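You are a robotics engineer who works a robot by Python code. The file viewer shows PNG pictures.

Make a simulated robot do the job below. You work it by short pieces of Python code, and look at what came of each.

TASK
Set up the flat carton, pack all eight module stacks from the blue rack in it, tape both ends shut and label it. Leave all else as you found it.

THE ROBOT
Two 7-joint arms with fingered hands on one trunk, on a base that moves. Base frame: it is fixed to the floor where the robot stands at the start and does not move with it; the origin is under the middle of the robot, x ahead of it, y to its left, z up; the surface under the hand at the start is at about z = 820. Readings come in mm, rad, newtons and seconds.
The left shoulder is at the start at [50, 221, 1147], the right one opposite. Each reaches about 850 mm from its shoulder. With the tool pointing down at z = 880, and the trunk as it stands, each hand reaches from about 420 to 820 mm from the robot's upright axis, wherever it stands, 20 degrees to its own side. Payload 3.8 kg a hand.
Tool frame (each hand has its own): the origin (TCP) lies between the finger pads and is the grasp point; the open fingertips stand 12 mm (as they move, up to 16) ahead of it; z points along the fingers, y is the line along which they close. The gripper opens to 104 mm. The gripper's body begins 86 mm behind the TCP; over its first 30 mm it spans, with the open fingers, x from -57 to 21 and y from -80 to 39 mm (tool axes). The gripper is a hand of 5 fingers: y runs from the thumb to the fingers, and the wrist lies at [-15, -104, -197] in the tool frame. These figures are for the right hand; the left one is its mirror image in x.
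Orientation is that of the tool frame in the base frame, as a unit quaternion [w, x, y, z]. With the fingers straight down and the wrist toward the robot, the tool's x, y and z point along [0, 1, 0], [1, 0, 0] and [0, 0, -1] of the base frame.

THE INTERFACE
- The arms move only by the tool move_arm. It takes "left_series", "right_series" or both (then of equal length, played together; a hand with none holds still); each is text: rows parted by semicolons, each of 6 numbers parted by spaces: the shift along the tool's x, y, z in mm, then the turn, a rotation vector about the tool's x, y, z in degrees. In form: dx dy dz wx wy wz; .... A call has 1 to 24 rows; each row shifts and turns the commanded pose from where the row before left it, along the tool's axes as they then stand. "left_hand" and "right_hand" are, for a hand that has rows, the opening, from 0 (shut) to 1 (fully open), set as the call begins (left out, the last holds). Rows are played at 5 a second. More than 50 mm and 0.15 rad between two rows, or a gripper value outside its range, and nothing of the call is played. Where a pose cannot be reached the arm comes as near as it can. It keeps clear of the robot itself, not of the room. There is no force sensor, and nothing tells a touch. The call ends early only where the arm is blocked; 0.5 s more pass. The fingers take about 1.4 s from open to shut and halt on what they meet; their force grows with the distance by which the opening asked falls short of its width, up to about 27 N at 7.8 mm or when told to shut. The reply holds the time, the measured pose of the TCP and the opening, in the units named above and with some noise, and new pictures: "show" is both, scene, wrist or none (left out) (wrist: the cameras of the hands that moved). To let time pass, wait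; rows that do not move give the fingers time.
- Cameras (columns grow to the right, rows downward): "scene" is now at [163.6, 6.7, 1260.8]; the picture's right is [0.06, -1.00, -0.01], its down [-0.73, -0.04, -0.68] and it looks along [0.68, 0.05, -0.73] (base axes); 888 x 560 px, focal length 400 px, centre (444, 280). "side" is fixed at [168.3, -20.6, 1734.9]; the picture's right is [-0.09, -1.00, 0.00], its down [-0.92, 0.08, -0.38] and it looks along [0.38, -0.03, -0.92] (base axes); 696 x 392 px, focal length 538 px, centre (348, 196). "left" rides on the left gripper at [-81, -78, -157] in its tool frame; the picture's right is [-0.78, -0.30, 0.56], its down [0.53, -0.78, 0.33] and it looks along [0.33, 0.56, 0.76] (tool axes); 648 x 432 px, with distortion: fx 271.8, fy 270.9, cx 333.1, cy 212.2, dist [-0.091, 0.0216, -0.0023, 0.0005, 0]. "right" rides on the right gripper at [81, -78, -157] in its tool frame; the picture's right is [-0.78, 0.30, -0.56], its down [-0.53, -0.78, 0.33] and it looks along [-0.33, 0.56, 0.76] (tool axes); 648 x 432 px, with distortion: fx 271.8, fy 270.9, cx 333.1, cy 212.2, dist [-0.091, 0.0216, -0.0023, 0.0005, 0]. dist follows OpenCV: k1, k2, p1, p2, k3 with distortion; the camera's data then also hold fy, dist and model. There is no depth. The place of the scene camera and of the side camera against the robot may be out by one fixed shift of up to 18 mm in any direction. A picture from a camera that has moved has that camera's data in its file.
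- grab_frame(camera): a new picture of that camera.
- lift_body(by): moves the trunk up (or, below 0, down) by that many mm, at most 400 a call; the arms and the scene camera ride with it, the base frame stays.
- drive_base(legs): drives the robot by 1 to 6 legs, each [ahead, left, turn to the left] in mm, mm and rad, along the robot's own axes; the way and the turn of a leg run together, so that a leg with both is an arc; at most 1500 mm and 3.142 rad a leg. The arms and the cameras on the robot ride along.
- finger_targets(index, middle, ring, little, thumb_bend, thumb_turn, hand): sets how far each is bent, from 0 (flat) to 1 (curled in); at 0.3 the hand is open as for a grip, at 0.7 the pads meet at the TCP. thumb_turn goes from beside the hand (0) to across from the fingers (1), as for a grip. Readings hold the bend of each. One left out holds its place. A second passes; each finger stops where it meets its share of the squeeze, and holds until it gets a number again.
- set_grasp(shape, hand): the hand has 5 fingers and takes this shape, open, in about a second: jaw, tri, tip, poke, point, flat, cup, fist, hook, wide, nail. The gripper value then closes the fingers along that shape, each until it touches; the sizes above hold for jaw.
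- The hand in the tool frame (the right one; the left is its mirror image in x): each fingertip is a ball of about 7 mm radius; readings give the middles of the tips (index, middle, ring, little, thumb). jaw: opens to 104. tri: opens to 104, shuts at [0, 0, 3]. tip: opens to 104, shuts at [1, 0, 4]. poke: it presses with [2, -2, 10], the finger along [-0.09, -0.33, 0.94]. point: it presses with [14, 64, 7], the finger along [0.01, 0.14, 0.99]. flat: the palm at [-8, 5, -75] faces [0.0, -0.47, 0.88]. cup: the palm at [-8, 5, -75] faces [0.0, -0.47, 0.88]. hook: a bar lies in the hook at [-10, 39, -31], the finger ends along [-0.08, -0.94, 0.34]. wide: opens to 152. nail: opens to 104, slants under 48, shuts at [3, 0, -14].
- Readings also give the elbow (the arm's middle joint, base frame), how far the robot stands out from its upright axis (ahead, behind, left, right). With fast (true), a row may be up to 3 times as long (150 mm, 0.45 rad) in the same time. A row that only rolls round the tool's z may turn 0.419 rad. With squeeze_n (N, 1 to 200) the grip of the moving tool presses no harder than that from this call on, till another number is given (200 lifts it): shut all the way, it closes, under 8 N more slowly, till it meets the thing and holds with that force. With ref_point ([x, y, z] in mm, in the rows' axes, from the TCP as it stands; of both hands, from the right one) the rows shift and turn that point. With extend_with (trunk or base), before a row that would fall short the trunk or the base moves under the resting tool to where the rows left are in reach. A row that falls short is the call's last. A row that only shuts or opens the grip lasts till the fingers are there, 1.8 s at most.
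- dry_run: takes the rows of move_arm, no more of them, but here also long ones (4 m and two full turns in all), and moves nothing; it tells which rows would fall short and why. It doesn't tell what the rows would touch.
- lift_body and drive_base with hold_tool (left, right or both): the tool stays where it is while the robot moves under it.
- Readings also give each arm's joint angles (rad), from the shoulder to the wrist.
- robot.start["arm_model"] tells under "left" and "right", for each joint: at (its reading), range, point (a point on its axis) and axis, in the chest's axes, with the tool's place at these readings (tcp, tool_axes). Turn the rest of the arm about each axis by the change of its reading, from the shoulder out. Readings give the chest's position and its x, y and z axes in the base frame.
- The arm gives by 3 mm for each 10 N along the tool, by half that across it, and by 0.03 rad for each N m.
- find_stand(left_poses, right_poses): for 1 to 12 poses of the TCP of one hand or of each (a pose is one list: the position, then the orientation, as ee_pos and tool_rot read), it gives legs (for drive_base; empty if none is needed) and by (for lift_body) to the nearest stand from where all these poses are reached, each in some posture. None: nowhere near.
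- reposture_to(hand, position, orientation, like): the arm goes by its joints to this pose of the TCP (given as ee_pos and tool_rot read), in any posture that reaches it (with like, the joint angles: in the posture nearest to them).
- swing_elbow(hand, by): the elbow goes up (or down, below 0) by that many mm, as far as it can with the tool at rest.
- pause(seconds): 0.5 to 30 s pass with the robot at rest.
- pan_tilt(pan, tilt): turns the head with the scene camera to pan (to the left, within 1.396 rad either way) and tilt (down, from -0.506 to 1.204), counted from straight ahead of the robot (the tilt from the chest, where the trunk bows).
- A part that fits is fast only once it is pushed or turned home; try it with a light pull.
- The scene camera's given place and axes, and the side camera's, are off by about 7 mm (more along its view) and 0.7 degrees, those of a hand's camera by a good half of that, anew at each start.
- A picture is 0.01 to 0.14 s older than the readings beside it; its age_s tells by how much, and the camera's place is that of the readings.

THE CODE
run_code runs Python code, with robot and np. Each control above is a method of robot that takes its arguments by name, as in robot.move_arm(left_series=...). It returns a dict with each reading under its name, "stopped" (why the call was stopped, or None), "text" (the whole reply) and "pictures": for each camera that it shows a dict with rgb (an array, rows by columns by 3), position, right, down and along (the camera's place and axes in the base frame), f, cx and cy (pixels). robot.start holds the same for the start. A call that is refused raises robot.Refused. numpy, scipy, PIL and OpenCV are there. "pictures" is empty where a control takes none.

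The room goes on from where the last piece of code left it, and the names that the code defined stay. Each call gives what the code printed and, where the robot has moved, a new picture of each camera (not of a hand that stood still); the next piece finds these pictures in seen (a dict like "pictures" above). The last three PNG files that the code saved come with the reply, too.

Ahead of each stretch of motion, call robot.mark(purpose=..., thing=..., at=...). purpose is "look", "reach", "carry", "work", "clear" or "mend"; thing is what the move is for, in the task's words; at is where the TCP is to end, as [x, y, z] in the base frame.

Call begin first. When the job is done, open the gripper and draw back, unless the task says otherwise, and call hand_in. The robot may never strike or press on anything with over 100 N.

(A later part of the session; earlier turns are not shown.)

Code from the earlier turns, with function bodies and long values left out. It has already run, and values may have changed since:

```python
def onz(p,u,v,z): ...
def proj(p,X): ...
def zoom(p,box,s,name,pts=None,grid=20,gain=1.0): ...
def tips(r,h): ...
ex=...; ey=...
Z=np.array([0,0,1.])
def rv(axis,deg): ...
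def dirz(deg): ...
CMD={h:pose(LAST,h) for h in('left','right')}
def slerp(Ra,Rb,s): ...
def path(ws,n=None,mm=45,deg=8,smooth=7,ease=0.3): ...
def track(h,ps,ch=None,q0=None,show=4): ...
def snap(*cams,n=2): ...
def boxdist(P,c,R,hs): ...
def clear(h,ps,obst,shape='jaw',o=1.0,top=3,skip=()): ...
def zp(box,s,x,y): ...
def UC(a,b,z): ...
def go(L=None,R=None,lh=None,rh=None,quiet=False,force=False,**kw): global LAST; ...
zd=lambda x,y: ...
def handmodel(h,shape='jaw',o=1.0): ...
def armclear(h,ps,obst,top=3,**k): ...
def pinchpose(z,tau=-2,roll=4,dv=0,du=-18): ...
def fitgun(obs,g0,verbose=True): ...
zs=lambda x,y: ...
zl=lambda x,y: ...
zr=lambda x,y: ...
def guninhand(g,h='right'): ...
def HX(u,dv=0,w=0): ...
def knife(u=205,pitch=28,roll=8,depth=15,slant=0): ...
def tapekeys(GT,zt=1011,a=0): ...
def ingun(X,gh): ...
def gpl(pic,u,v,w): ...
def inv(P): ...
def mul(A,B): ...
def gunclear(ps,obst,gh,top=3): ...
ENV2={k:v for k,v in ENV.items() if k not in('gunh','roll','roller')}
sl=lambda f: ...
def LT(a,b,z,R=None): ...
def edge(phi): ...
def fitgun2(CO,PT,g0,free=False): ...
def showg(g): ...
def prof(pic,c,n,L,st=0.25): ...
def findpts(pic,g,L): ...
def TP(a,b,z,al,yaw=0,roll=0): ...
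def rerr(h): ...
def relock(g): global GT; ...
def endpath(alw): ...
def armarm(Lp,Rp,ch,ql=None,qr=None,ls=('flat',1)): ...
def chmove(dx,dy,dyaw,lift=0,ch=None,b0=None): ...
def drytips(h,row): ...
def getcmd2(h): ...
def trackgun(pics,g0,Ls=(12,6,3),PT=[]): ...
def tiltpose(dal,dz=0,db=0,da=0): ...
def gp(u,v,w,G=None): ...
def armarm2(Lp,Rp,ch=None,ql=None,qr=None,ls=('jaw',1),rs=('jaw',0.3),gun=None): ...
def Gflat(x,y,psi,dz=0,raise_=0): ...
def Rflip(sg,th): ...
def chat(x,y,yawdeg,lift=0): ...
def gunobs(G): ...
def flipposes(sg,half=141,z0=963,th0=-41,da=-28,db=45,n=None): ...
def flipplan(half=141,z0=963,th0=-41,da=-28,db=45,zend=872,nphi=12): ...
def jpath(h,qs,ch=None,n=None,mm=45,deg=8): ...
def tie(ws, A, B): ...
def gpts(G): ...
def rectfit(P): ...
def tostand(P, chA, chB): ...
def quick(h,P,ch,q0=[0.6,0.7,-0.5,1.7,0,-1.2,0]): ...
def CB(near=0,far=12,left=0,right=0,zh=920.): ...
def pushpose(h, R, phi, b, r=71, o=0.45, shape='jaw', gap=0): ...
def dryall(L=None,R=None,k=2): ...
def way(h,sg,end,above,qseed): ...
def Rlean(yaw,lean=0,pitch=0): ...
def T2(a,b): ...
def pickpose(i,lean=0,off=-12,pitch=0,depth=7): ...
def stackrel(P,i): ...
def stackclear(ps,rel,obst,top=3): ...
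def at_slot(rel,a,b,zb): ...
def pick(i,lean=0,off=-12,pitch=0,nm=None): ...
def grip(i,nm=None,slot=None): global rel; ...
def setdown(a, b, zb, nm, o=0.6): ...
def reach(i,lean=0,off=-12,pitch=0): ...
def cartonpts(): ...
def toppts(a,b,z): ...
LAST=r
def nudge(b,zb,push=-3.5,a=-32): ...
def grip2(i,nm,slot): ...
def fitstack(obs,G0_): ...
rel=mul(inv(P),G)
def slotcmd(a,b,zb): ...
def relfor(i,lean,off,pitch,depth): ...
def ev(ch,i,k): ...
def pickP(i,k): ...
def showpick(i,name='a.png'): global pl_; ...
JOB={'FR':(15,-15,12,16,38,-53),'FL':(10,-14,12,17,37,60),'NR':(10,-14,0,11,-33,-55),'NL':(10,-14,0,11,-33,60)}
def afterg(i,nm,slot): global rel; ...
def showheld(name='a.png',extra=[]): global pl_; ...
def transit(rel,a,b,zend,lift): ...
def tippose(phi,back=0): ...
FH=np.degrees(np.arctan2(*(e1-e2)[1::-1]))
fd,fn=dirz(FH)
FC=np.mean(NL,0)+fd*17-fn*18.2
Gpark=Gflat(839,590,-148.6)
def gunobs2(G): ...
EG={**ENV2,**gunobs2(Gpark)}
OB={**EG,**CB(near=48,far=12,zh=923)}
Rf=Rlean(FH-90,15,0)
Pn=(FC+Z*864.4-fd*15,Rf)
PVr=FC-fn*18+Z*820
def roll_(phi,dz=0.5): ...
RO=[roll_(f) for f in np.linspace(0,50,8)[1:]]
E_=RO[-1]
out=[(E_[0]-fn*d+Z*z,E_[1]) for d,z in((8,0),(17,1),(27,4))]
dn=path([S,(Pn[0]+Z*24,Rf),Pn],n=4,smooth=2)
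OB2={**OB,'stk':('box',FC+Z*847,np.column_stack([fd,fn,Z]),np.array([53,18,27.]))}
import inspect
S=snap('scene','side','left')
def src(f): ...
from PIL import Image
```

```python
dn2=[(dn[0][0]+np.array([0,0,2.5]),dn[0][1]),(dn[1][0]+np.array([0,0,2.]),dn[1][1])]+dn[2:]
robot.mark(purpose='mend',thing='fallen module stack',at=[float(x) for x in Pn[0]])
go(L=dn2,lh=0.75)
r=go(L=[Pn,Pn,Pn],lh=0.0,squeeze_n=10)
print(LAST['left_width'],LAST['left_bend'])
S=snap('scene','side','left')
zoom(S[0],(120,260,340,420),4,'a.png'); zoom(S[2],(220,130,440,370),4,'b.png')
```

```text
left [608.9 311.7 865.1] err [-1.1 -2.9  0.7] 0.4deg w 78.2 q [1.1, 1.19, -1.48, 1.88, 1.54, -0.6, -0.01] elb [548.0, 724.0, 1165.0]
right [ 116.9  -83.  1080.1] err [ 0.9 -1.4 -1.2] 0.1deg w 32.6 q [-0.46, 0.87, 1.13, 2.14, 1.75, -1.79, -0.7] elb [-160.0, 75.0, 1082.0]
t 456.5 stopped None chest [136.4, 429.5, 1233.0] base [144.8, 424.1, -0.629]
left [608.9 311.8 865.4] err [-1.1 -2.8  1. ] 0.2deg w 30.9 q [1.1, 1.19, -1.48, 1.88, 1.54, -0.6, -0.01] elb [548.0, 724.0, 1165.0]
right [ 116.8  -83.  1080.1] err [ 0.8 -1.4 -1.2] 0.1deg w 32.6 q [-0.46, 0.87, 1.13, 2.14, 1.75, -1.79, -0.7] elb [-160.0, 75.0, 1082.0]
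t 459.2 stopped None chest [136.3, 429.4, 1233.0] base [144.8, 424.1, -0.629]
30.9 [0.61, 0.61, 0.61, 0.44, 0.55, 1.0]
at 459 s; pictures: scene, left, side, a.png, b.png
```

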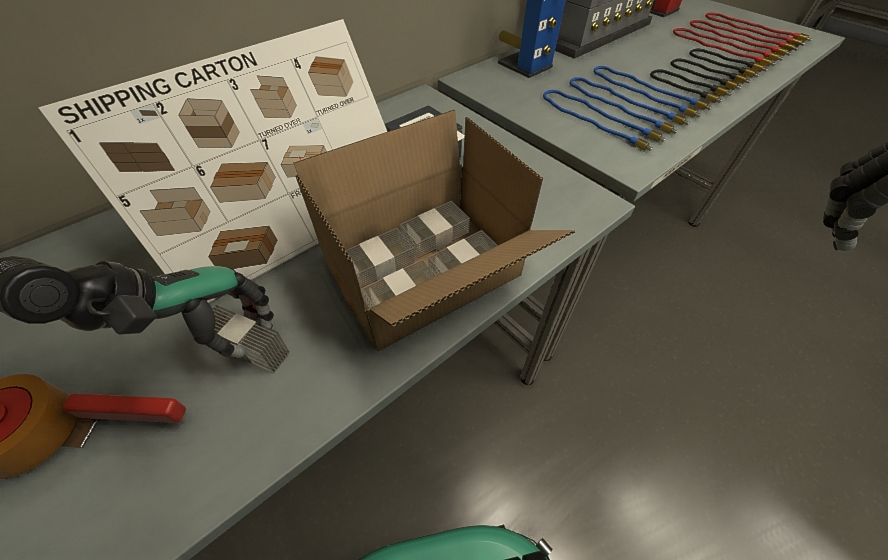

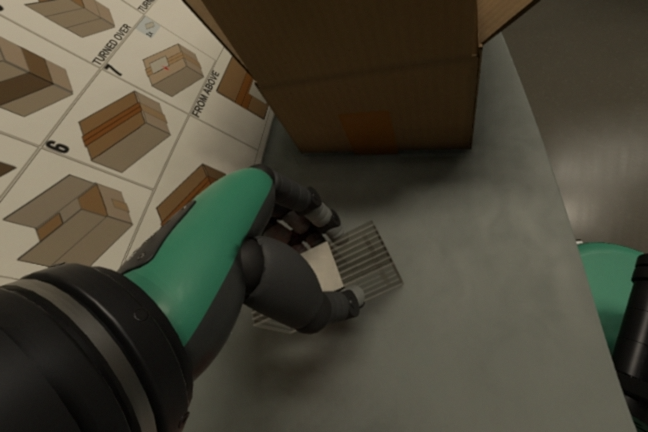

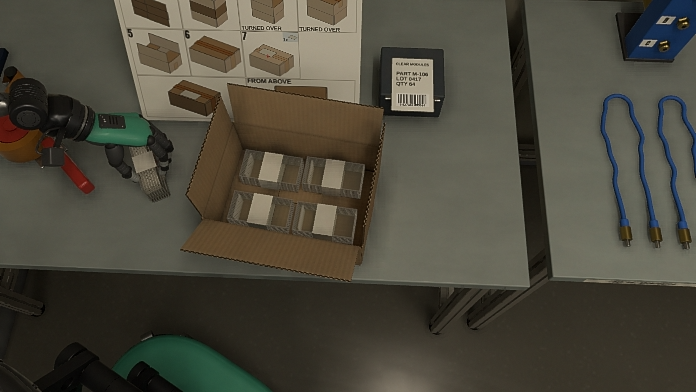

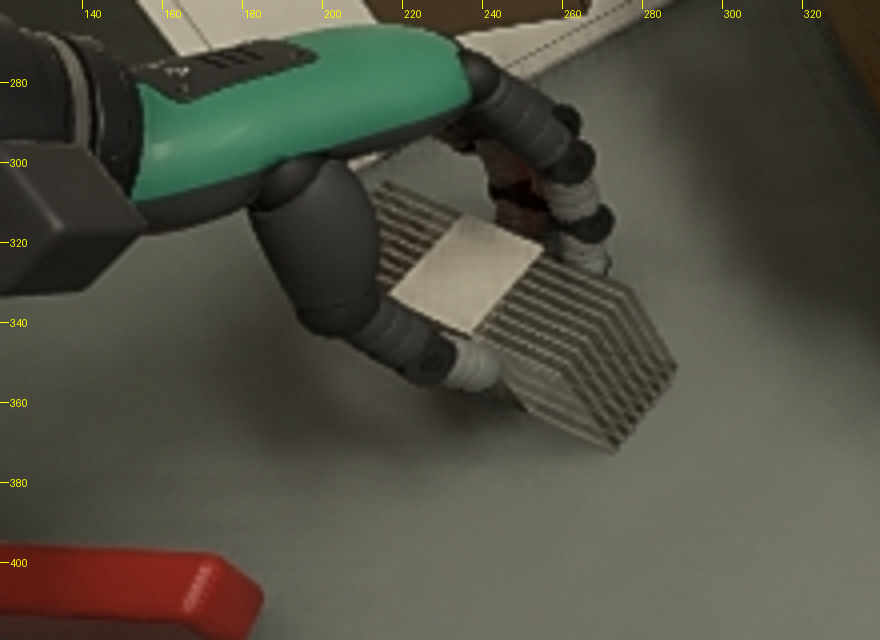

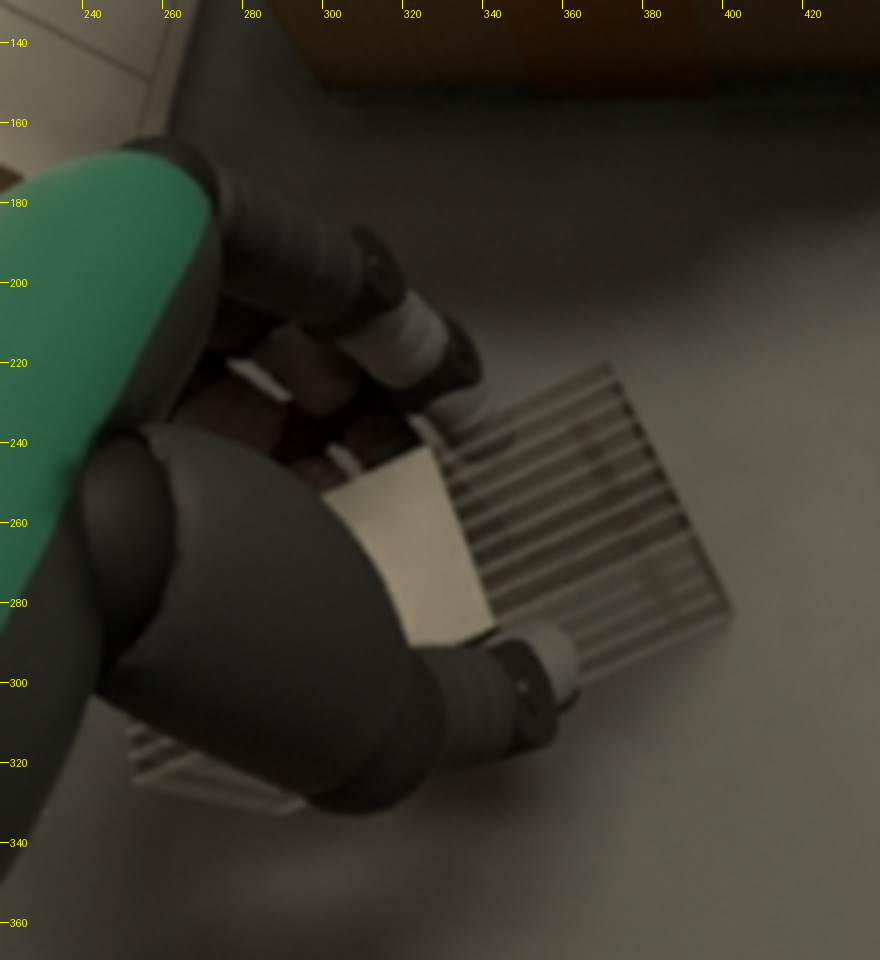

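```python
robot.mark(purpose='mend',thing='fallen module stack',at=[float(x) for x in RO[-1][0]])
go(L=RO)
print(LAST['left_width'],LAST['left_bend'])
S=snap('scene','side','left')
zoom(S[0],(160,250,380,410),4,'a.png'); zoom(S[2],(220,130,440,370),4,'b.png'); zoom(S[1],(90,90,230,230),6,'c.png')
```

```text
left [620.5 273.5 864.1] err [-1.3 -2.4  1.3] 0.2deg w 30.8 q [1.34, 0.44, -1.57, 1.02, 1.61, -1.54, 0.1] elb [573.0, 507.0, 1151.0]
right [ 116.9  -82.9 1080.2] err [ 0.9 -1.3 -1.1] 0.1deg w 32.6 q [-0.46, 0.88, 1.13, 2.14, 1.75, -1.79, -0.7] elb [-160.0, 75.0, 1082.0]
t 461.2 stopped None chest [136.3, 429.6, 1233.0] base [144.8, 424.0, -0.629]
30.8 [0.61, 0.61, 0.61, 0.44, 0.55, 1.0]
at 461 s; pictures: scene, left, side, a.png, b.png, c.png
```

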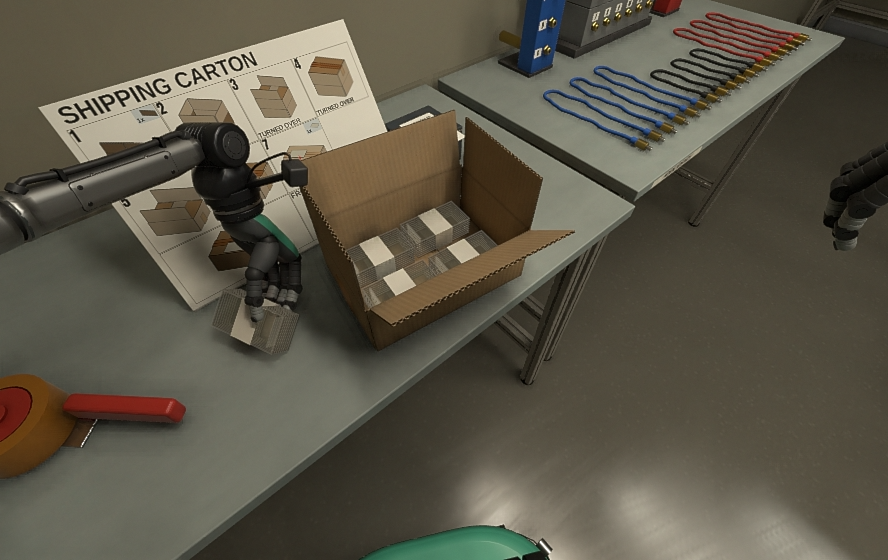

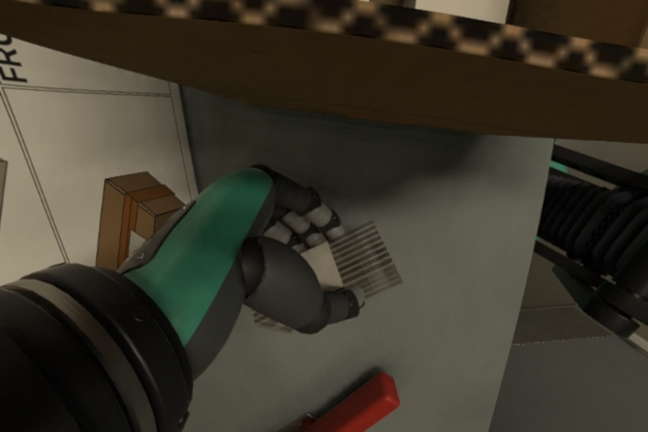

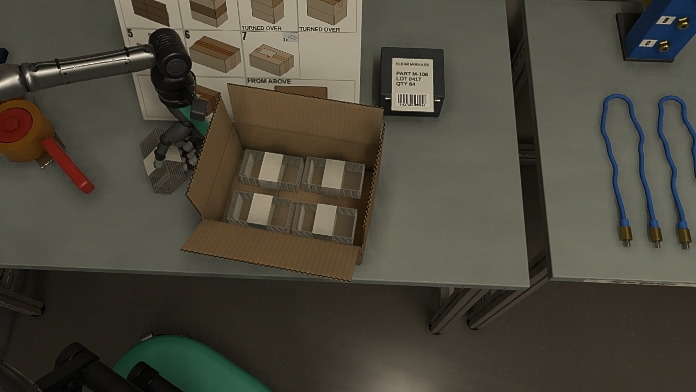

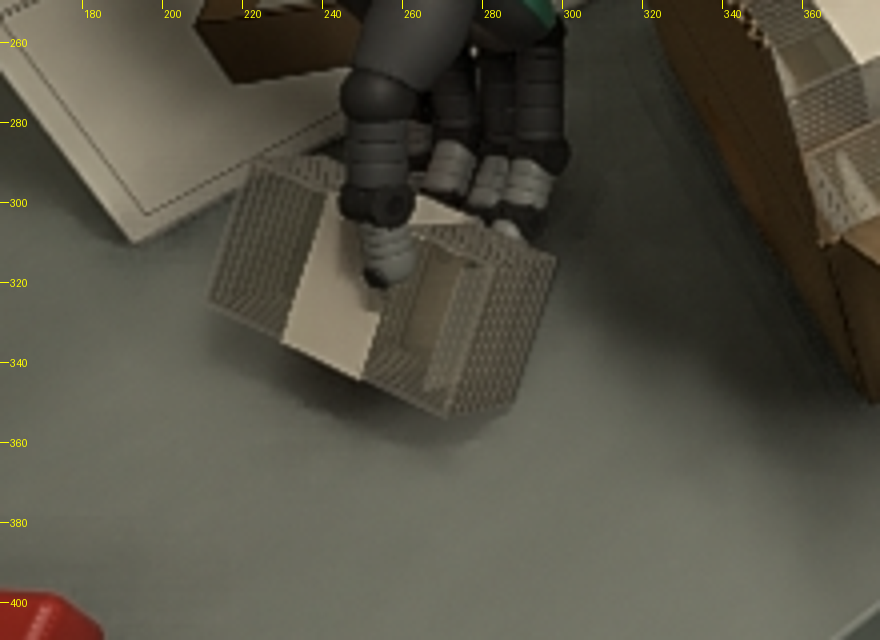

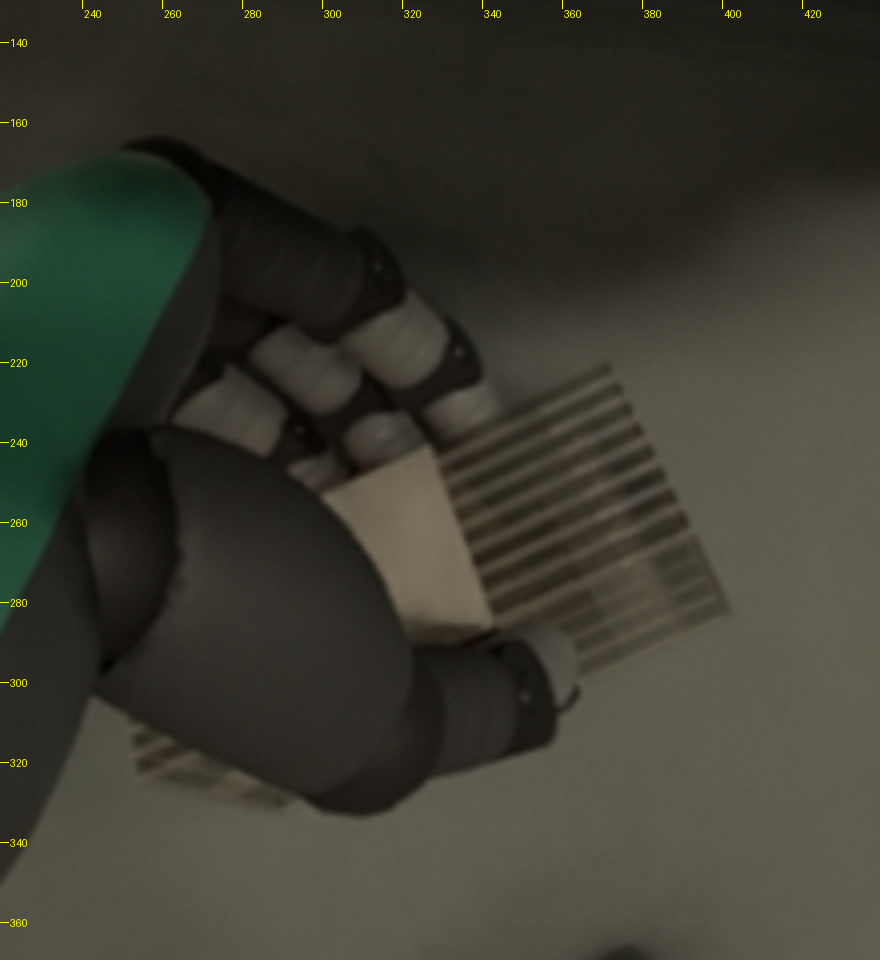

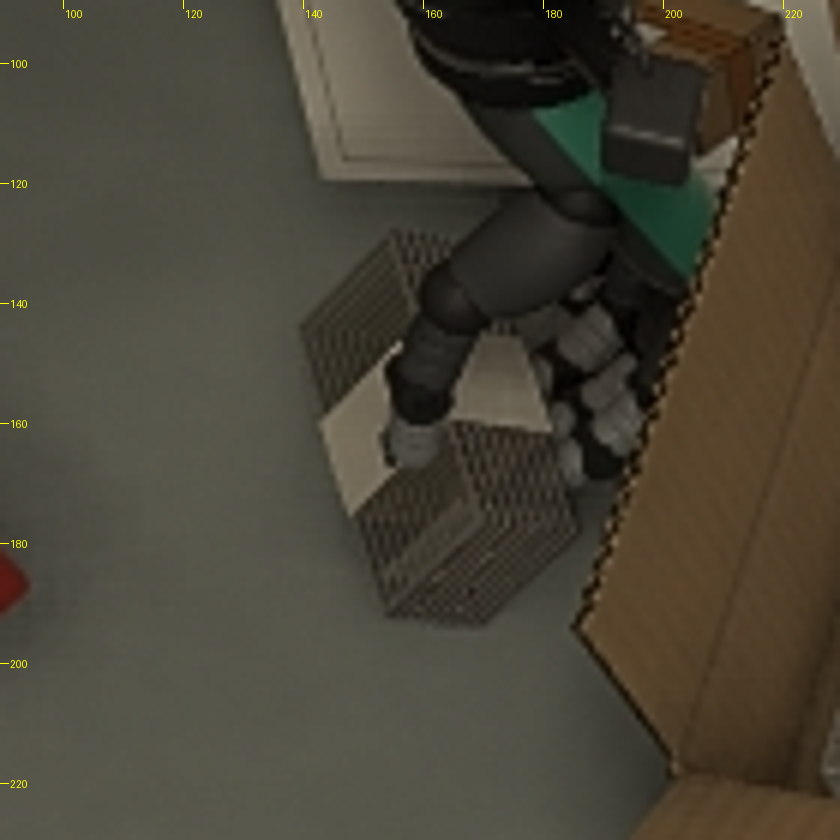

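```python
print(S[2]['position'])
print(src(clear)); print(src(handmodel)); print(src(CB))
for p in [RO[-1]]+out:
    print(np.round(p[0]+p[1]@np.array([-81,-78,-157.]),1))
print(clear('left',[RO[-1]]+out,OB,'jaw',0.5,4))
```

```text
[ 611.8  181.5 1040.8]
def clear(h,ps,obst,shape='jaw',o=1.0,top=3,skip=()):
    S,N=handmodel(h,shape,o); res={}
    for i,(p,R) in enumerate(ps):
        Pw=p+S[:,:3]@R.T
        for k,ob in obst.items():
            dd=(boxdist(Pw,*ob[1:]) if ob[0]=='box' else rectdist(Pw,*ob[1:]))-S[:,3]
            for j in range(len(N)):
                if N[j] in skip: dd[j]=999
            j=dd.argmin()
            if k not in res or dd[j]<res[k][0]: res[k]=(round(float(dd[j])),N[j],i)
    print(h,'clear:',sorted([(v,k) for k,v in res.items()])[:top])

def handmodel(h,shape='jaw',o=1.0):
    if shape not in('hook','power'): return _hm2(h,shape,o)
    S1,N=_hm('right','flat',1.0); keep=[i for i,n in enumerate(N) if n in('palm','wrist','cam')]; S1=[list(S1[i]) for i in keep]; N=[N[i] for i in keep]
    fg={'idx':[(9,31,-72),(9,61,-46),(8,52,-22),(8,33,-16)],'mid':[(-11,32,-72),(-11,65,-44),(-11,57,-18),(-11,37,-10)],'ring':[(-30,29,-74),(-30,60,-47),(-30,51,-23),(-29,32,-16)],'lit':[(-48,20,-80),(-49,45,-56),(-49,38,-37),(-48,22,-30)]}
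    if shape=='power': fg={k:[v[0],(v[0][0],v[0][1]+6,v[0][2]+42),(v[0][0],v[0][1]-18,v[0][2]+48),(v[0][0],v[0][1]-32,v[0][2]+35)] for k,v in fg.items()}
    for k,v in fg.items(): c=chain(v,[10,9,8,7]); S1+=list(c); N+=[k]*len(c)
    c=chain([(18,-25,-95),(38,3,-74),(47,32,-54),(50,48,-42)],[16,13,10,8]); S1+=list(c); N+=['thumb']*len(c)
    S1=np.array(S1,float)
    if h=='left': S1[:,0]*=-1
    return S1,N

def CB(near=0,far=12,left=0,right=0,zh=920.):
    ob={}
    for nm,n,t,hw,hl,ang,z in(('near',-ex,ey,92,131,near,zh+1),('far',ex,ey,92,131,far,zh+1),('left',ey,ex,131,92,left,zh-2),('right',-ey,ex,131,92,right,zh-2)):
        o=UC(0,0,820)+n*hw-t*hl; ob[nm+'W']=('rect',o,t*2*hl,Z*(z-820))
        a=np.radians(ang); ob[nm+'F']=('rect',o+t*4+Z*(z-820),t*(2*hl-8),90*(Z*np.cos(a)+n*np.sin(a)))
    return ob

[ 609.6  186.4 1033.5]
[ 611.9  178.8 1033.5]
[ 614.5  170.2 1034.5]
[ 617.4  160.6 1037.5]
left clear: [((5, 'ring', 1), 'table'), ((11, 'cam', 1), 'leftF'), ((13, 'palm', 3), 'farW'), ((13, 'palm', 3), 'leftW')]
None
at 461 s; pictures: none, as the robot has not moved
```

```python
robot.mark(purpose='mend',thing='fallen module stack',at=[float(x) for x in out[-1][0]])
go(L=[RO[-1]]+out,lh=0.5,squeeze_n=200)
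print(LAST['left_width'],LAST['left_bend'])
S=snap('scene','side','left')
zoom(S[0],(160,250,380,410),4,'a.png'); zoom(S[2],(220,130,440,370),4,'b.png'); zoom(S[1],(90,90,230,230),6,'c.png')
```

```text
left [627.3 247.2 867.6] err [-2.3 -2.9  0.8] 0.4deg w 52.7 q [1.35, 0.31, -1.56, 0.83, 1.61, -1.57, 0.04] elb [560.0, 474.0, 1153.0]
right [ 116.8  -83.3 1080. ] err [ 0.8 -1.7 -1.3] 0.1deg w 32.6 q [-0.46, 0.88, 1.13, 2.14, 1.75, -1.79, -0.7] elb [-160.0, 75.0, 1082.0]
t 463.5 stopped None chest [136.2, 429.1, 1233.0] base [144.8, 424.0, -0.629]
52.7 [0.49, 0.5, 0.5, 0.48, 0.5, 1.0]
at 464 s; pictures: scene, left, side, a.png, b.png, c.png
```

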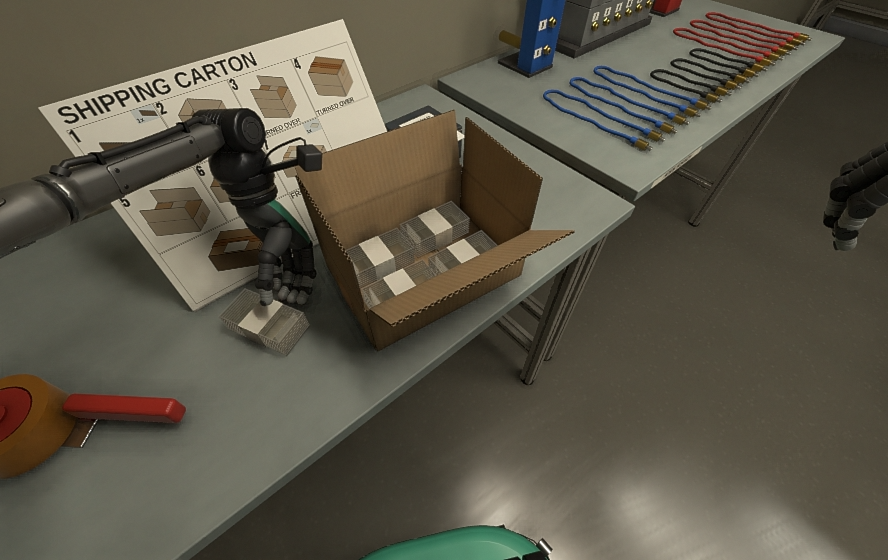

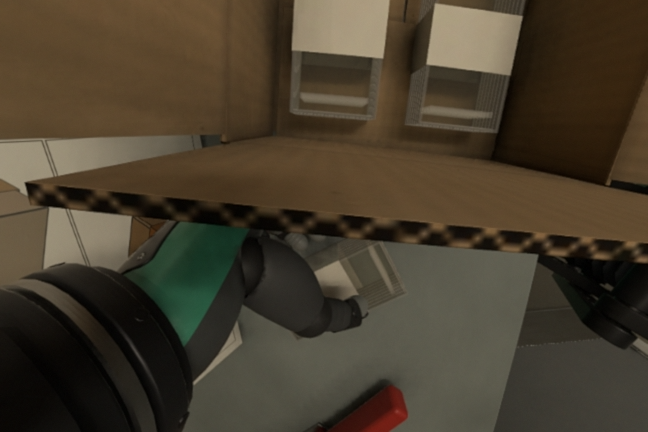

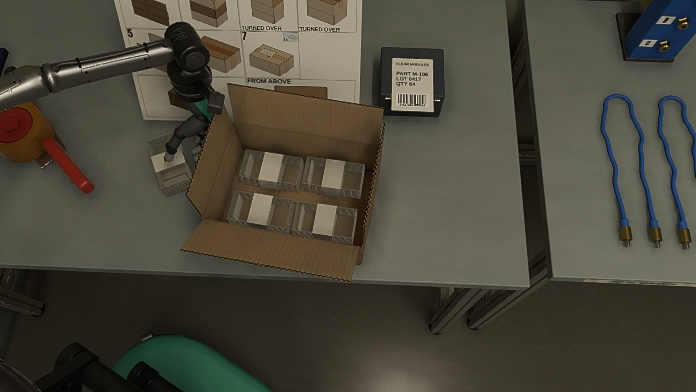

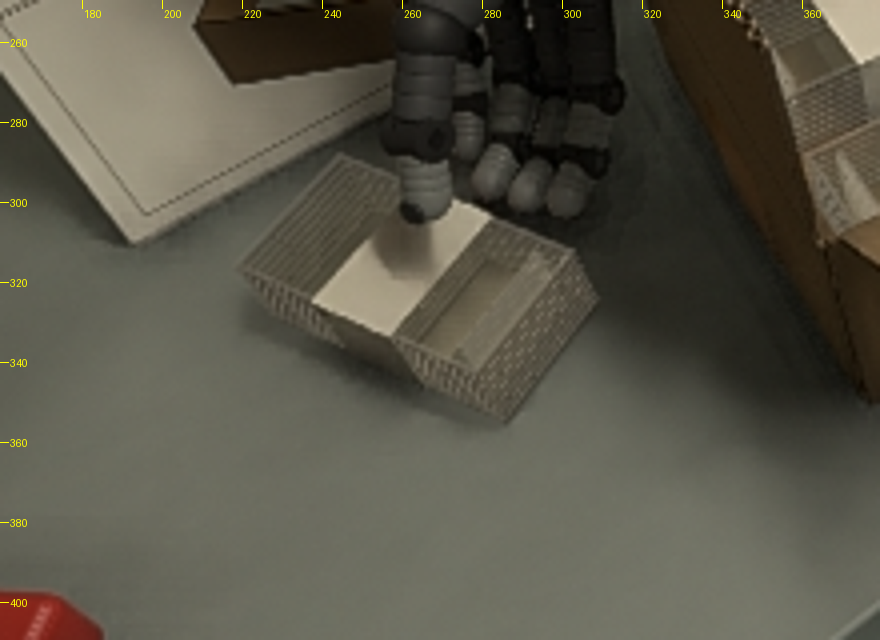

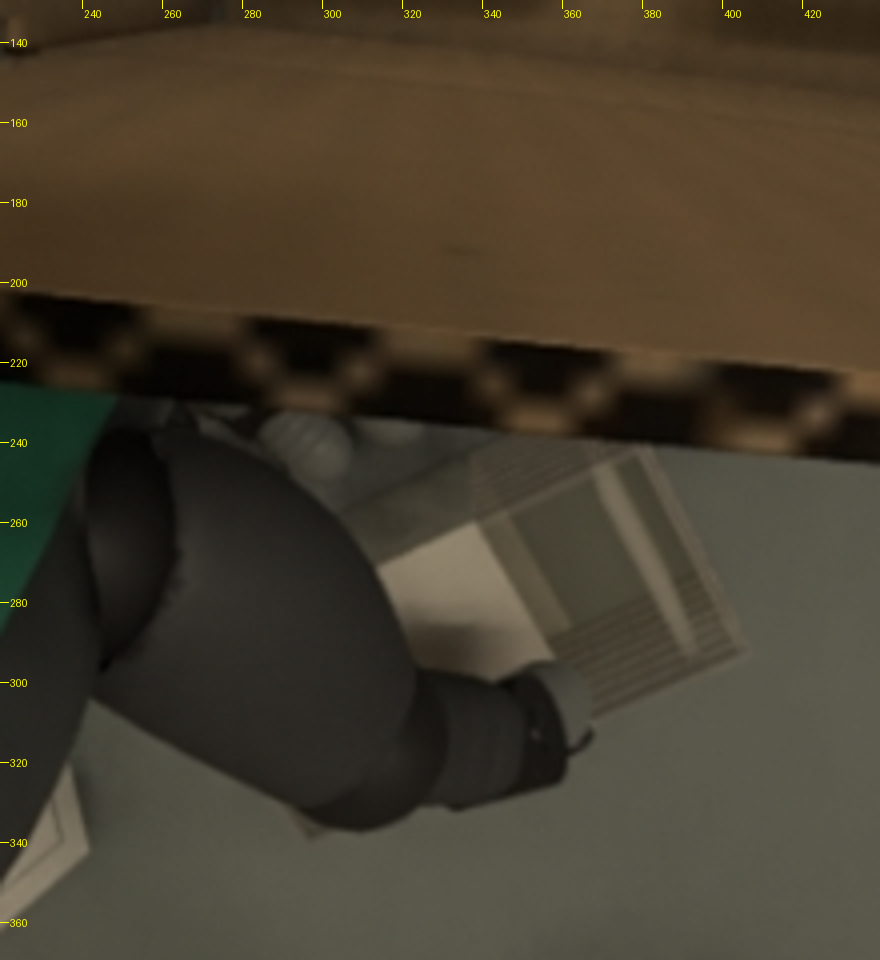

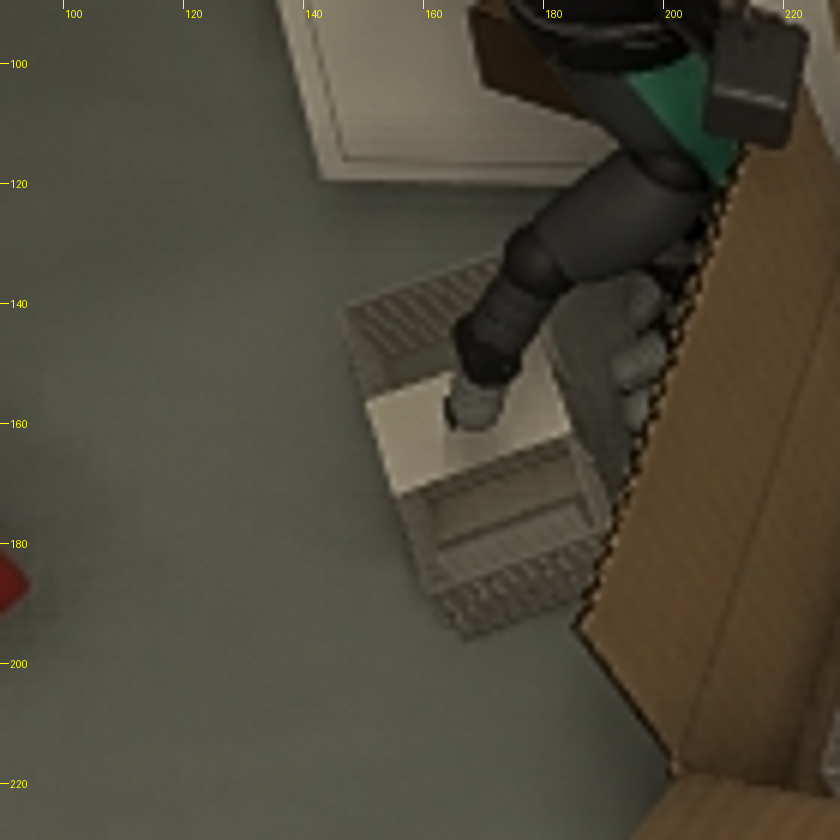

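```python
b0=(160,250,380,410); b1=(90,90,230,230)
for nm,(x,y) in {'FL':(238,268),'FR':(340,153),'NR':(575,250),'NL':(470,372),'bFL':(312,302),'bNL':(390,335),'bNR':(490,215)}.items():
    print(nm,np.round(onz(S[0],*zp(b0,4,x,y),856.5),1))
for nm,(x,y) in {'FL':(343,310),'NL':(430,598),'NR':(605,535),'bFL':(366,402),'bNL':(397,494),'bNR':(573,432)}.items():
    print(nm,np.round(onz(S[1],*zp(b1,6,x,y),856.5),1))
b2=(220,130,440,370)
for nm,(x,y) in {'NL':(748,650),'NR':(648,440),'bNR':(474,520),'bFR':(378,568)}.items():
    print(nm,np.round(onz(S[2],*zp(b2,4,x,y),856.5),1))
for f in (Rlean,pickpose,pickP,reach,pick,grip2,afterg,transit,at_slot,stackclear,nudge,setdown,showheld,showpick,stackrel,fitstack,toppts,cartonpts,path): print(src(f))
```

```text
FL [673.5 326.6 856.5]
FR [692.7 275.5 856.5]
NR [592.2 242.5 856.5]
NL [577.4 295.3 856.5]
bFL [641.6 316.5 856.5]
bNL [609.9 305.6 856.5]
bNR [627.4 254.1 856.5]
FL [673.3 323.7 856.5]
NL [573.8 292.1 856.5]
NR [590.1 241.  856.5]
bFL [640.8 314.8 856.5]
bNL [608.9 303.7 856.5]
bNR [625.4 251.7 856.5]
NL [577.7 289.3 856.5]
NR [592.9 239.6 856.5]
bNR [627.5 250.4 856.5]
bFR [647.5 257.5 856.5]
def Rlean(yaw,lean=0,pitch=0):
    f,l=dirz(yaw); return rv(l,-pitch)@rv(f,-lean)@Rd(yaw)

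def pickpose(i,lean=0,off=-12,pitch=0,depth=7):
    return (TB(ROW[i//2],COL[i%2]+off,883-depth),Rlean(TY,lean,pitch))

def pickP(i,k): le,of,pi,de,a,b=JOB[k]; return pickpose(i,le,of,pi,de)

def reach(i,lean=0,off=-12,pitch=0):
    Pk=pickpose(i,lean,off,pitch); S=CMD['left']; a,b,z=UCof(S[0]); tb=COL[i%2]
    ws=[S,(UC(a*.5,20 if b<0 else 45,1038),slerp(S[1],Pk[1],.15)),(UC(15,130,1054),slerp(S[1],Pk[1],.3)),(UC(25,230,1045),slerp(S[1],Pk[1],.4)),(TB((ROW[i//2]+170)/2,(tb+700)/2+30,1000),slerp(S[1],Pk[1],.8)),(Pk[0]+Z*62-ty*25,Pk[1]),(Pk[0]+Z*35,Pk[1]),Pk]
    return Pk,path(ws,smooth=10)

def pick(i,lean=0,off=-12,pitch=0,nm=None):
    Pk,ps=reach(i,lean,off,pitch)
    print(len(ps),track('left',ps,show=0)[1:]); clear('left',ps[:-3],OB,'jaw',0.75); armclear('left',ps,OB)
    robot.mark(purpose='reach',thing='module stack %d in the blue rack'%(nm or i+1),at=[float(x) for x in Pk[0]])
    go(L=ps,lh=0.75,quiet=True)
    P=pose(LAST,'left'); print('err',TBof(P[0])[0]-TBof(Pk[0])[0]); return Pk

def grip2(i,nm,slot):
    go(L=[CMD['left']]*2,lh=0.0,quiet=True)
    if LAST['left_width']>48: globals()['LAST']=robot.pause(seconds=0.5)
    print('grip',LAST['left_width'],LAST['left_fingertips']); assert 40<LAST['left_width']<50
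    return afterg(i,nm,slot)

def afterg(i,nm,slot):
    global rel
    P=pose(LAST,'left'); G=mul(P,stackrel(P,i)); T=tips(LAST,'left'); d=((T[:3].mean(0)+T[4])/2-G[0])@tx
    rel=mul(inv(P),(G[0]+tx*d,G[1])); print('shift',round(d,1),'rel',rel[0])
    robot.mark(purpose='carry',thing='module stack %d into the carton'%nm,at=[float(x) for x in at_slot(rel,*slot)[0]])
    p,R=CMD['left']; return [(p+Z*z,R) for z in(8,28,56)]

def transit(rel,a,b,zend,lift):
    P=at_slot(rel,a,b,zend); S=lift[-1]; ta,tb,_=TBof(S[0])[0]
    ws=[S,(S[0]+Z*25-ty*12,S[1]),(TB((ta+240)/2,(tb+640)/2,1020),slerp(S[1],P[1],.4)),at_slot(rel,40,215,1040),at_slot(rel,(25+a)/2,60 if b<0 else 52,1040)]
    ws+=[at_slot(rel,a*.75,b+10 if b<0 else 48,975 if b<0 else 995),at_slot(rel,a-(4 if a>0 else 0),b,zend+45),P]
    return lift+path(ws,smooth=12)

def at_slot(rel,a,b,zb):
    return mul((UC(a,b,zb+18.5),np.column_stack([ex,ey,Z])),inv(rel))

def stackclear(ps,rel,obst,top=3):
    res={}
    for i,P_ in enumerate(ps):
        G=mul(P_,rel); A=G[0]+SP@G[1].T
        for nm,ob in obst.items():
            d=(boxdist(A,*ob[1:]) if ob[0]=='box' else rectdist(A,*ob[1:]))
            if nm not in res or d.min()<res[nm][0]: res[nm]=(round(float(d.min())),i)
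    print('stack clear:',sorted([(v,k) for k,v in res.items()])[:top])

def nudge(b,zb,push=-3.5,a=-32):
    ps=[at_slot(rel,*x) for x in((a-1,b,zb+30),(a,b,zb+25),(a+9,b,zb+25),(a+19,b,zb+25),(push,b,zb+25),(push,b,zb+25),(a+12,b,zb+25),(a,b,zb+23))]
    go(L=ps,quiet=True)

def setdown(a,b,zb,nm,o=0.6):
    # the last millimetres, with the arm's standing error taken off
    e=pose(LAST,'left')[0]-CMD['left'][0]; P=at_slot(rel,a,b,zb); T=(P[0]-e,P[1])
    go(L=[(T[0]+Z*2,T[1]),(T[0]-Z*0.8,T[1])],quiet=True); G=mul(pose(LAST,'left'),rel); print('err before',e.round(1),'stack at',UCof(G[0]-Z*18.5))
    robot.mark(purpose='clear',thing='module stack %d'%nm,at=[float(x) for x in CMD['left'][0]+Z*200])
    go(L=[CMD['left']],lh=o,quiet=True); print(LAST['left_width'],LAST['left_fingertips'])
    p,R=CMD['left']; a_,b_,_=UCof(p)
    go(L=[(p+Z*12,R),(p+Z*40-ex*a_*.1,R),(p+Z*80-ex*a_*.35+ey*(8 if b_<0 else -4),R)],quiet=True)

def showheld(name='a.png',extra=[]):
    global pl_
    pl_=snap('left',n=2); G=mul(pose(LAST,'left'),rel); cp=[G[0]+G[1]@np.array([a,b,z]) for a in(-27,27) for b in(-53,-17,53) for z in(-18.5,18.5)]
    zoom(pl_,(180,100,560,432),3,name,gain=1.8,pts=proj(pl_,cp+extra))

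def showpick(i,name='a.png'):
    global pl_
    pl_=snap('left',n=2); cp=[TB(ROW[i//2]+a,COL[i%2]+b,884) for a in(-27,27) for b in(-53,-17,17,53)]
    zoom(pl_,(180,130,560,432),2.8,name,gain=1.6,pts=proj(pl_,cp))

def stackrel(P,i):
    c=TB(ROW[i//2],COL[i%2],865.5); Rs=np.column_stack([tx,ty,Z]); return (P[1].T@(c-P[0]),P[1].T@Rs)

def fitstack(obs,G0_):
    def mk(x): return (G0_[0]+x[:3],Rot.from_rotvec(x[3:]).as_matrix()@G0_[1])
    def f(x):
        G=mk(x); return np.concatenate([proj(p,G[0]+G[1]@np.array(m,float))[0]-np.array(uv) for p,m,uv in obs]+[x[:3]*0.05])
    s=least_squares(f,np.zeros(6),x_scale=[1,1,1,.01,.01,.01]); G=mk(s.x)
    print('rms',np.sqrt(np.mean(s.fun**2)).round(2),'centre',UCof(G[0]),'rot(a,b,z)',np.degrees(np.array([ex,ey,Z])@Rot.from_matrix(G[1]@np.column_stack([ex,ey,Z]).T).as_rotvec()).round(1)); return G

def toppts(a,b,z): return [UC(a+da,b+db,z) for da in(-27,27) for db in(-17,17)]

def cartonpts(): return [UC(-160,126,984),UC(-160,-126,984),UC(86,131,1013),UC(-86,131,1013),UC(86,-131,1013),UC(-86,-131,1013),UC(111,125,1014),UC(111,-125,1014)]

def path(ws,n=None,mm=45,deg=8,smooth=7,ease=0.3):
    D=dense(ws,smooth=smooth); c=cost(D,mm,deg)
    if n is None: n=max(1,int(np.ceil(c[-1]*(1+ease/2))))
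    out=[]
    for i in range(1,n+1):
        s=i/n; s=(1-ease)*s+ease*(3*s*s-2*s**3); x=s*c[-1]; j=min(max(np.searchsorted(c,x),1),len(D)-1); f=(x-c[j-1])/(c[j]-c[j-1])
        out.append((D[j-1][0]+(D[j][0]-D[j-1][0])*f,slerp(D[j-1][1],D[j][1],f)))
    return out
at 464 s; pictures: none, as the robot has not moved
```

```python
FC=np.array([634.5,282,0.]); FH=18.; fd,fn=dirz(FH)
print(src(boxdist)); print({k:v[0] for k,v in OB.items()})
Rf=Rlean(FH-90,15,0)
Pg=(FC-fd*15+Z*840.5,Rf)
Gs=(FC+Z*838.2,np.column_stack([-fn,fd,Z]))
print(np.linalg.det(Gs[1]))
k0=[k for k,v in OB.items() if v[0]=='box'][0]; print(k0,OB[k0])
```

```text
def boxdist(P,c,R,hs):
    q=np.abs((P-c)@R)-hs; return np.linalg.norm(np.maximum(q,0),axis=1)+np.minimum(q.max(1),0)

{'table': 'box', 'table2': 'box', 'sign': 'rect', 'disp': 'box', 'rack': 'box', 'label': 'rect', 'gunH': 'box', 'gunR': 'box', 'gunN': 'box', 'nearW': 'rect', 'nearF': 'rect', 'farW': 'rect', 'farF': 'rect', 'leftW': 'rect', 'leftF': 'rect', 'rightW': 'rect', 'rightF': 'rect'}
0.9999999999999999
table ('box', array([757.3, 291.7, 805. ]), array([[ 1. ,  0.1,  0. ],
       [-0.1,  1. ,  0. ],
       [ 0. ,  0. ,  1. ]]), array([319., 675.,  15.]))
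at 464 s; pictures: none, as the robot has not moved
```

```python
SB={'stack':('box',Gs[0],Gs[1],np.array([27,53,18.3]))}
S0=CMD['left']
ws=[S0,(S0[0]+np.array([-3,12,9.]),slerp(S0[1],Rf,.25)),(Pg[0]+Z*32-fn*4,slerp(S0[1],Rf,.65)),(Pg[0]+Z*26,Rf),Pg]
ps=path(ws,smooth=5,deg=7.5)
print(len(ps),track('left',ps,show=0)[1:])
for i,p in enumerate(ps):
    print(i,np.round(p[0]),end=' '); clear('left',[p],{**OB,**SB},'jaw',0.8,4)
armclear('left',ps,OB)
relx=mul(inv(Pg),Gs); print(relx[0])
def tilt_slot(rel,a,b,zb,pitch,edge=27):
    # stack tilted far edge up about the line a=edge on the lower layer
    G=(UC(a,b,zb+18.5),np.column_stack([ex,ey,Z])); piv=UC(edge,b,zb); Q=rv(ey,-pitch)
    return mul((piv+Q@(G[0]-piv),Q@G[1]),inv(rel))
for pit in (0,6,10):
  for a in (31,35,39):
    print(pit,a,end=' '); clear('left',[tilt_slot(relx,a,-54,863.5,pit)],CB(48,12,zh=923),'jaw',0.6,3)
for pit in (0,6,10):
  for a in (31,35,39):
    print('FL',pit,a,end=' '); clear('left',[tilt_slot(relx,a,60,863.5,pit)],CB(48,12,zh=923),'jaw',0.6,3)
```

```text
9 (np.float64(0.001777849157001524), np.float64(0.514051846916949))
0 [628. 255. 870.] left clear: [((3, 'ring', 0), 'table'), ((19, 'palm', 0), 'leftW'), ((20, 'mid', 0), 'stack'), ((20, 'palm', 0), 'farW')]
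1 [627. 260. 874.] left clear: [((10, 'ring', 0), 'table'), ((18, 'mid', 0), 'stack'), ((27, 'palm', 0), 'leftW'), ((28, 'palm', 0), 'leftF')]
2 [626. 264. 875.] left clear: [((15, 'ring', 0), 'table'), ((17, 'mid', 0), 'stack'), ((34, 'idx', 0), 'leftW'), ((35, 'idx', 0), 'leftF')]
3 [624. 268. 874.] left clear: [((16, 'mid', 0), 'stack'), ((19, 'ring', 0), 'table'), ((38, 'idx', 0), 'leftW'), ((43, 'idx', 0), 'leftF')]
4 [622. 272. 873.] left clear: [((15, 'mid', 0), 'stack'), ((22, 'ring', 0), 'table'), ((43, 'idx', 0), 'leftW'), ((48, 'idx', 0), 'leftF')]
5 [621. 274. 871.] left clear: [((15, 'mid', 0), 'stack'), ((26, 'ring', 0), 'table'), ((48, 'idx', 0), 'leftW'), ((52, 'idx', 0), 'leftF')]
6 [621. 276. 869.] left clear: [((15, 'mid', 0), 'stack'), ((29, 'ring', 0), 'table'), ((52, 'idx', 0), 'leftW'), ((54, 'idx', 0), 'leftF')]
7 [620. 277. 866.] left clear: [((15, 'mid', 0), 'stack'), ((30, 'ring', 0), 'table'), ((54, 'idx', 0), 'leftW'), ((58, 'idx', 0), 'leftF')]
8 [620. 277. 840.] left clear: [((6, 'ring', 0), 'table'), ((14, 'lit', 0), 'stack'), ((46, 'lit', 0), 'sign'), ((55, 'idx', 0), 'leftW')]
left arm clear: [((49, 9, 0), 'farF'), ((52, 9, 0), 'leftF'), ((99, 9, 0), 'sign')]
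[15.1  0.  -1.7]
0 31 left clear: [((-2, 'mid', 0), 'farW'), ((3, 'mid', 0), 'farF'), ((37, 'cam', 0), 'rightF')]
0 35 left clear: [((-6, 'mid', 0), 'farW'), ((1, 'mid', 0), 'farF'), ((37, 'cam', 0), 'rightF')]
0 39 left clear: [((-10, 'mid', 0), 'farW'), ((-1, 'idx', 0), 'farF'), ((37, 'cam', 0), 'rightF')]
6 31 left clear: [((4, 'mid', 0), 'farW'), ((5, 'mid', 0), 'farF'), ((28, 'cam', 0), 'rightF')]
6 35 left clear: [((0, 'mid', 0), 'farW'), ((1, 'mid', 0), 'farF'), ((28, 'cam', 0), 'rightF')]
6 39 left clear: [((-4, 'mid', 0), 'farW'), ((-3, 'mid', 0), 'farF'), ((28, 'cam', 0), 'rightF')]
10 31 left clear: [((8, 'mid', 0), 'farF'), ((8, 'mid', 0), 'farW'), ((21, 'cam', 0), 'rightF')]
10 35 left clear: [((4, 'mid', 0), 'farF'), ((4, 'mid', 0), 'farW'), ((21, 'cam', 0), 'rightF')]
10 39 left clear: [((0, 'mid', 0), 'farF'), ((0, 'mid', 0), 'farW'), ((22, 'cam', 0), 'rightF')]
FL 0 31 left clear: [((-2, 'mid', 0), 'farW'), ((-1, 'wrist', 0), 'leftF'), ((3, 'mid', 0), 'farF')]
FL 0 35 left clear: [((-6, 'mid', 0), 'farW'), ((-1, 'wrist', 0), 'leftF'), ((1, 'mid', 0), 'farF')]
FL 0 39 left clear: [((-10, 'mid', 0), 'farW'), ((-1, 'idx', 0), 'farF'), ((-1, 'wrist', 0), 'leftF')]
FL 6 31 left clear: [((-7, 'wrist', 0), 'leftF'), ((4, 'mid', 0), 'farW'), ((5, 'mid', 0), 'farF')]
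FL 6 35 left clear: [((-7, 'wrist', 0), 'leftF'), ((0, 'mid', 0), 'farW'), ((1, 'mid', 0), 'farF')]
FL 6 39 left clear: [((-6, 'wrist', 0), 'leftF'), ((-4, 'mid', 0), 'farW'), ((-3, 'mid', 0), 'farF')]
FL 10 31 left clear: [((-11, 'wrist', 0), 'leftF'), ((8, 'mid', 0), 'farF'), ((8, 'mid', 0), 'farW')]
FL 10 35 left clear: [((-12, 'wrist', 0), 'leftF'), ((4, 'mid', 0), 'farF'), ((4, 'mid', 0), 'farW')]
FL 10 39 left clear: [((-13, 'wrist', 0), 'leftF'), ((0, 'mid', 0), 'farF'), ((0, 'mid', 0), 'farW')]
at 464 s; pictures: none, as the robot has not moved
```

```python
ps2=[(p+Z*(2 if i<2 else 0),R) for i,(p,R) in enumerate(ps[:-1])]+[(Pg[0]+Z*12,Rf),Pg]
robot.mark(purpose='reach',thing='fallen module stack',at=[float(x) for x in Pg[0]])
go(L=ps2,lh=0.75)
S=snap('scene','side','left')
cp=[Gs[0]+Gs[1]@np.array([a,b,18.3]) for a in(-27,27) for b in(-53,-17,17,53)]
zoom(S[0],(160,250,380,410),4,'a.png',pts=proj(S[0],cp)); zoom(S[2],(200,130,460,370),4,'b.png',pts=proj(S[2],cp),gain=1.6)
print(tips(LAST,'left'))
```

```text
left [618.3 274.2 841.4] err [-1.9 -3.2  0.9] 0.6deg w 78.9 q [1.08, 1.04, -1.48, 1.74, 1.48, -0.58, 0.04] elb [562.0, 690.0, 1143.0]
right [ 116.8  -83.  1080.2] err [ 0.8 -1.4 -1.1] 0.1deg w 32.6 q [-0.46, 0.88, 1.13, 2.14, 1.75, -1.79, -0.7] elb [-161.0, 74.0, 1081.0]
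t 466.0 stopped None chest [136.3, 429.4, 1232.8] base [144.9, 424.1, -0.629]
[[626.7 228.8 839. ]
 [641.7 233.6 833.7]
 [657.5 239.1 832.7]
 [677.  241.8 843.3]
 [602.1 318.3 838.4]]
at 466 s; pictures: scene, left, side, a.png, b.png
```

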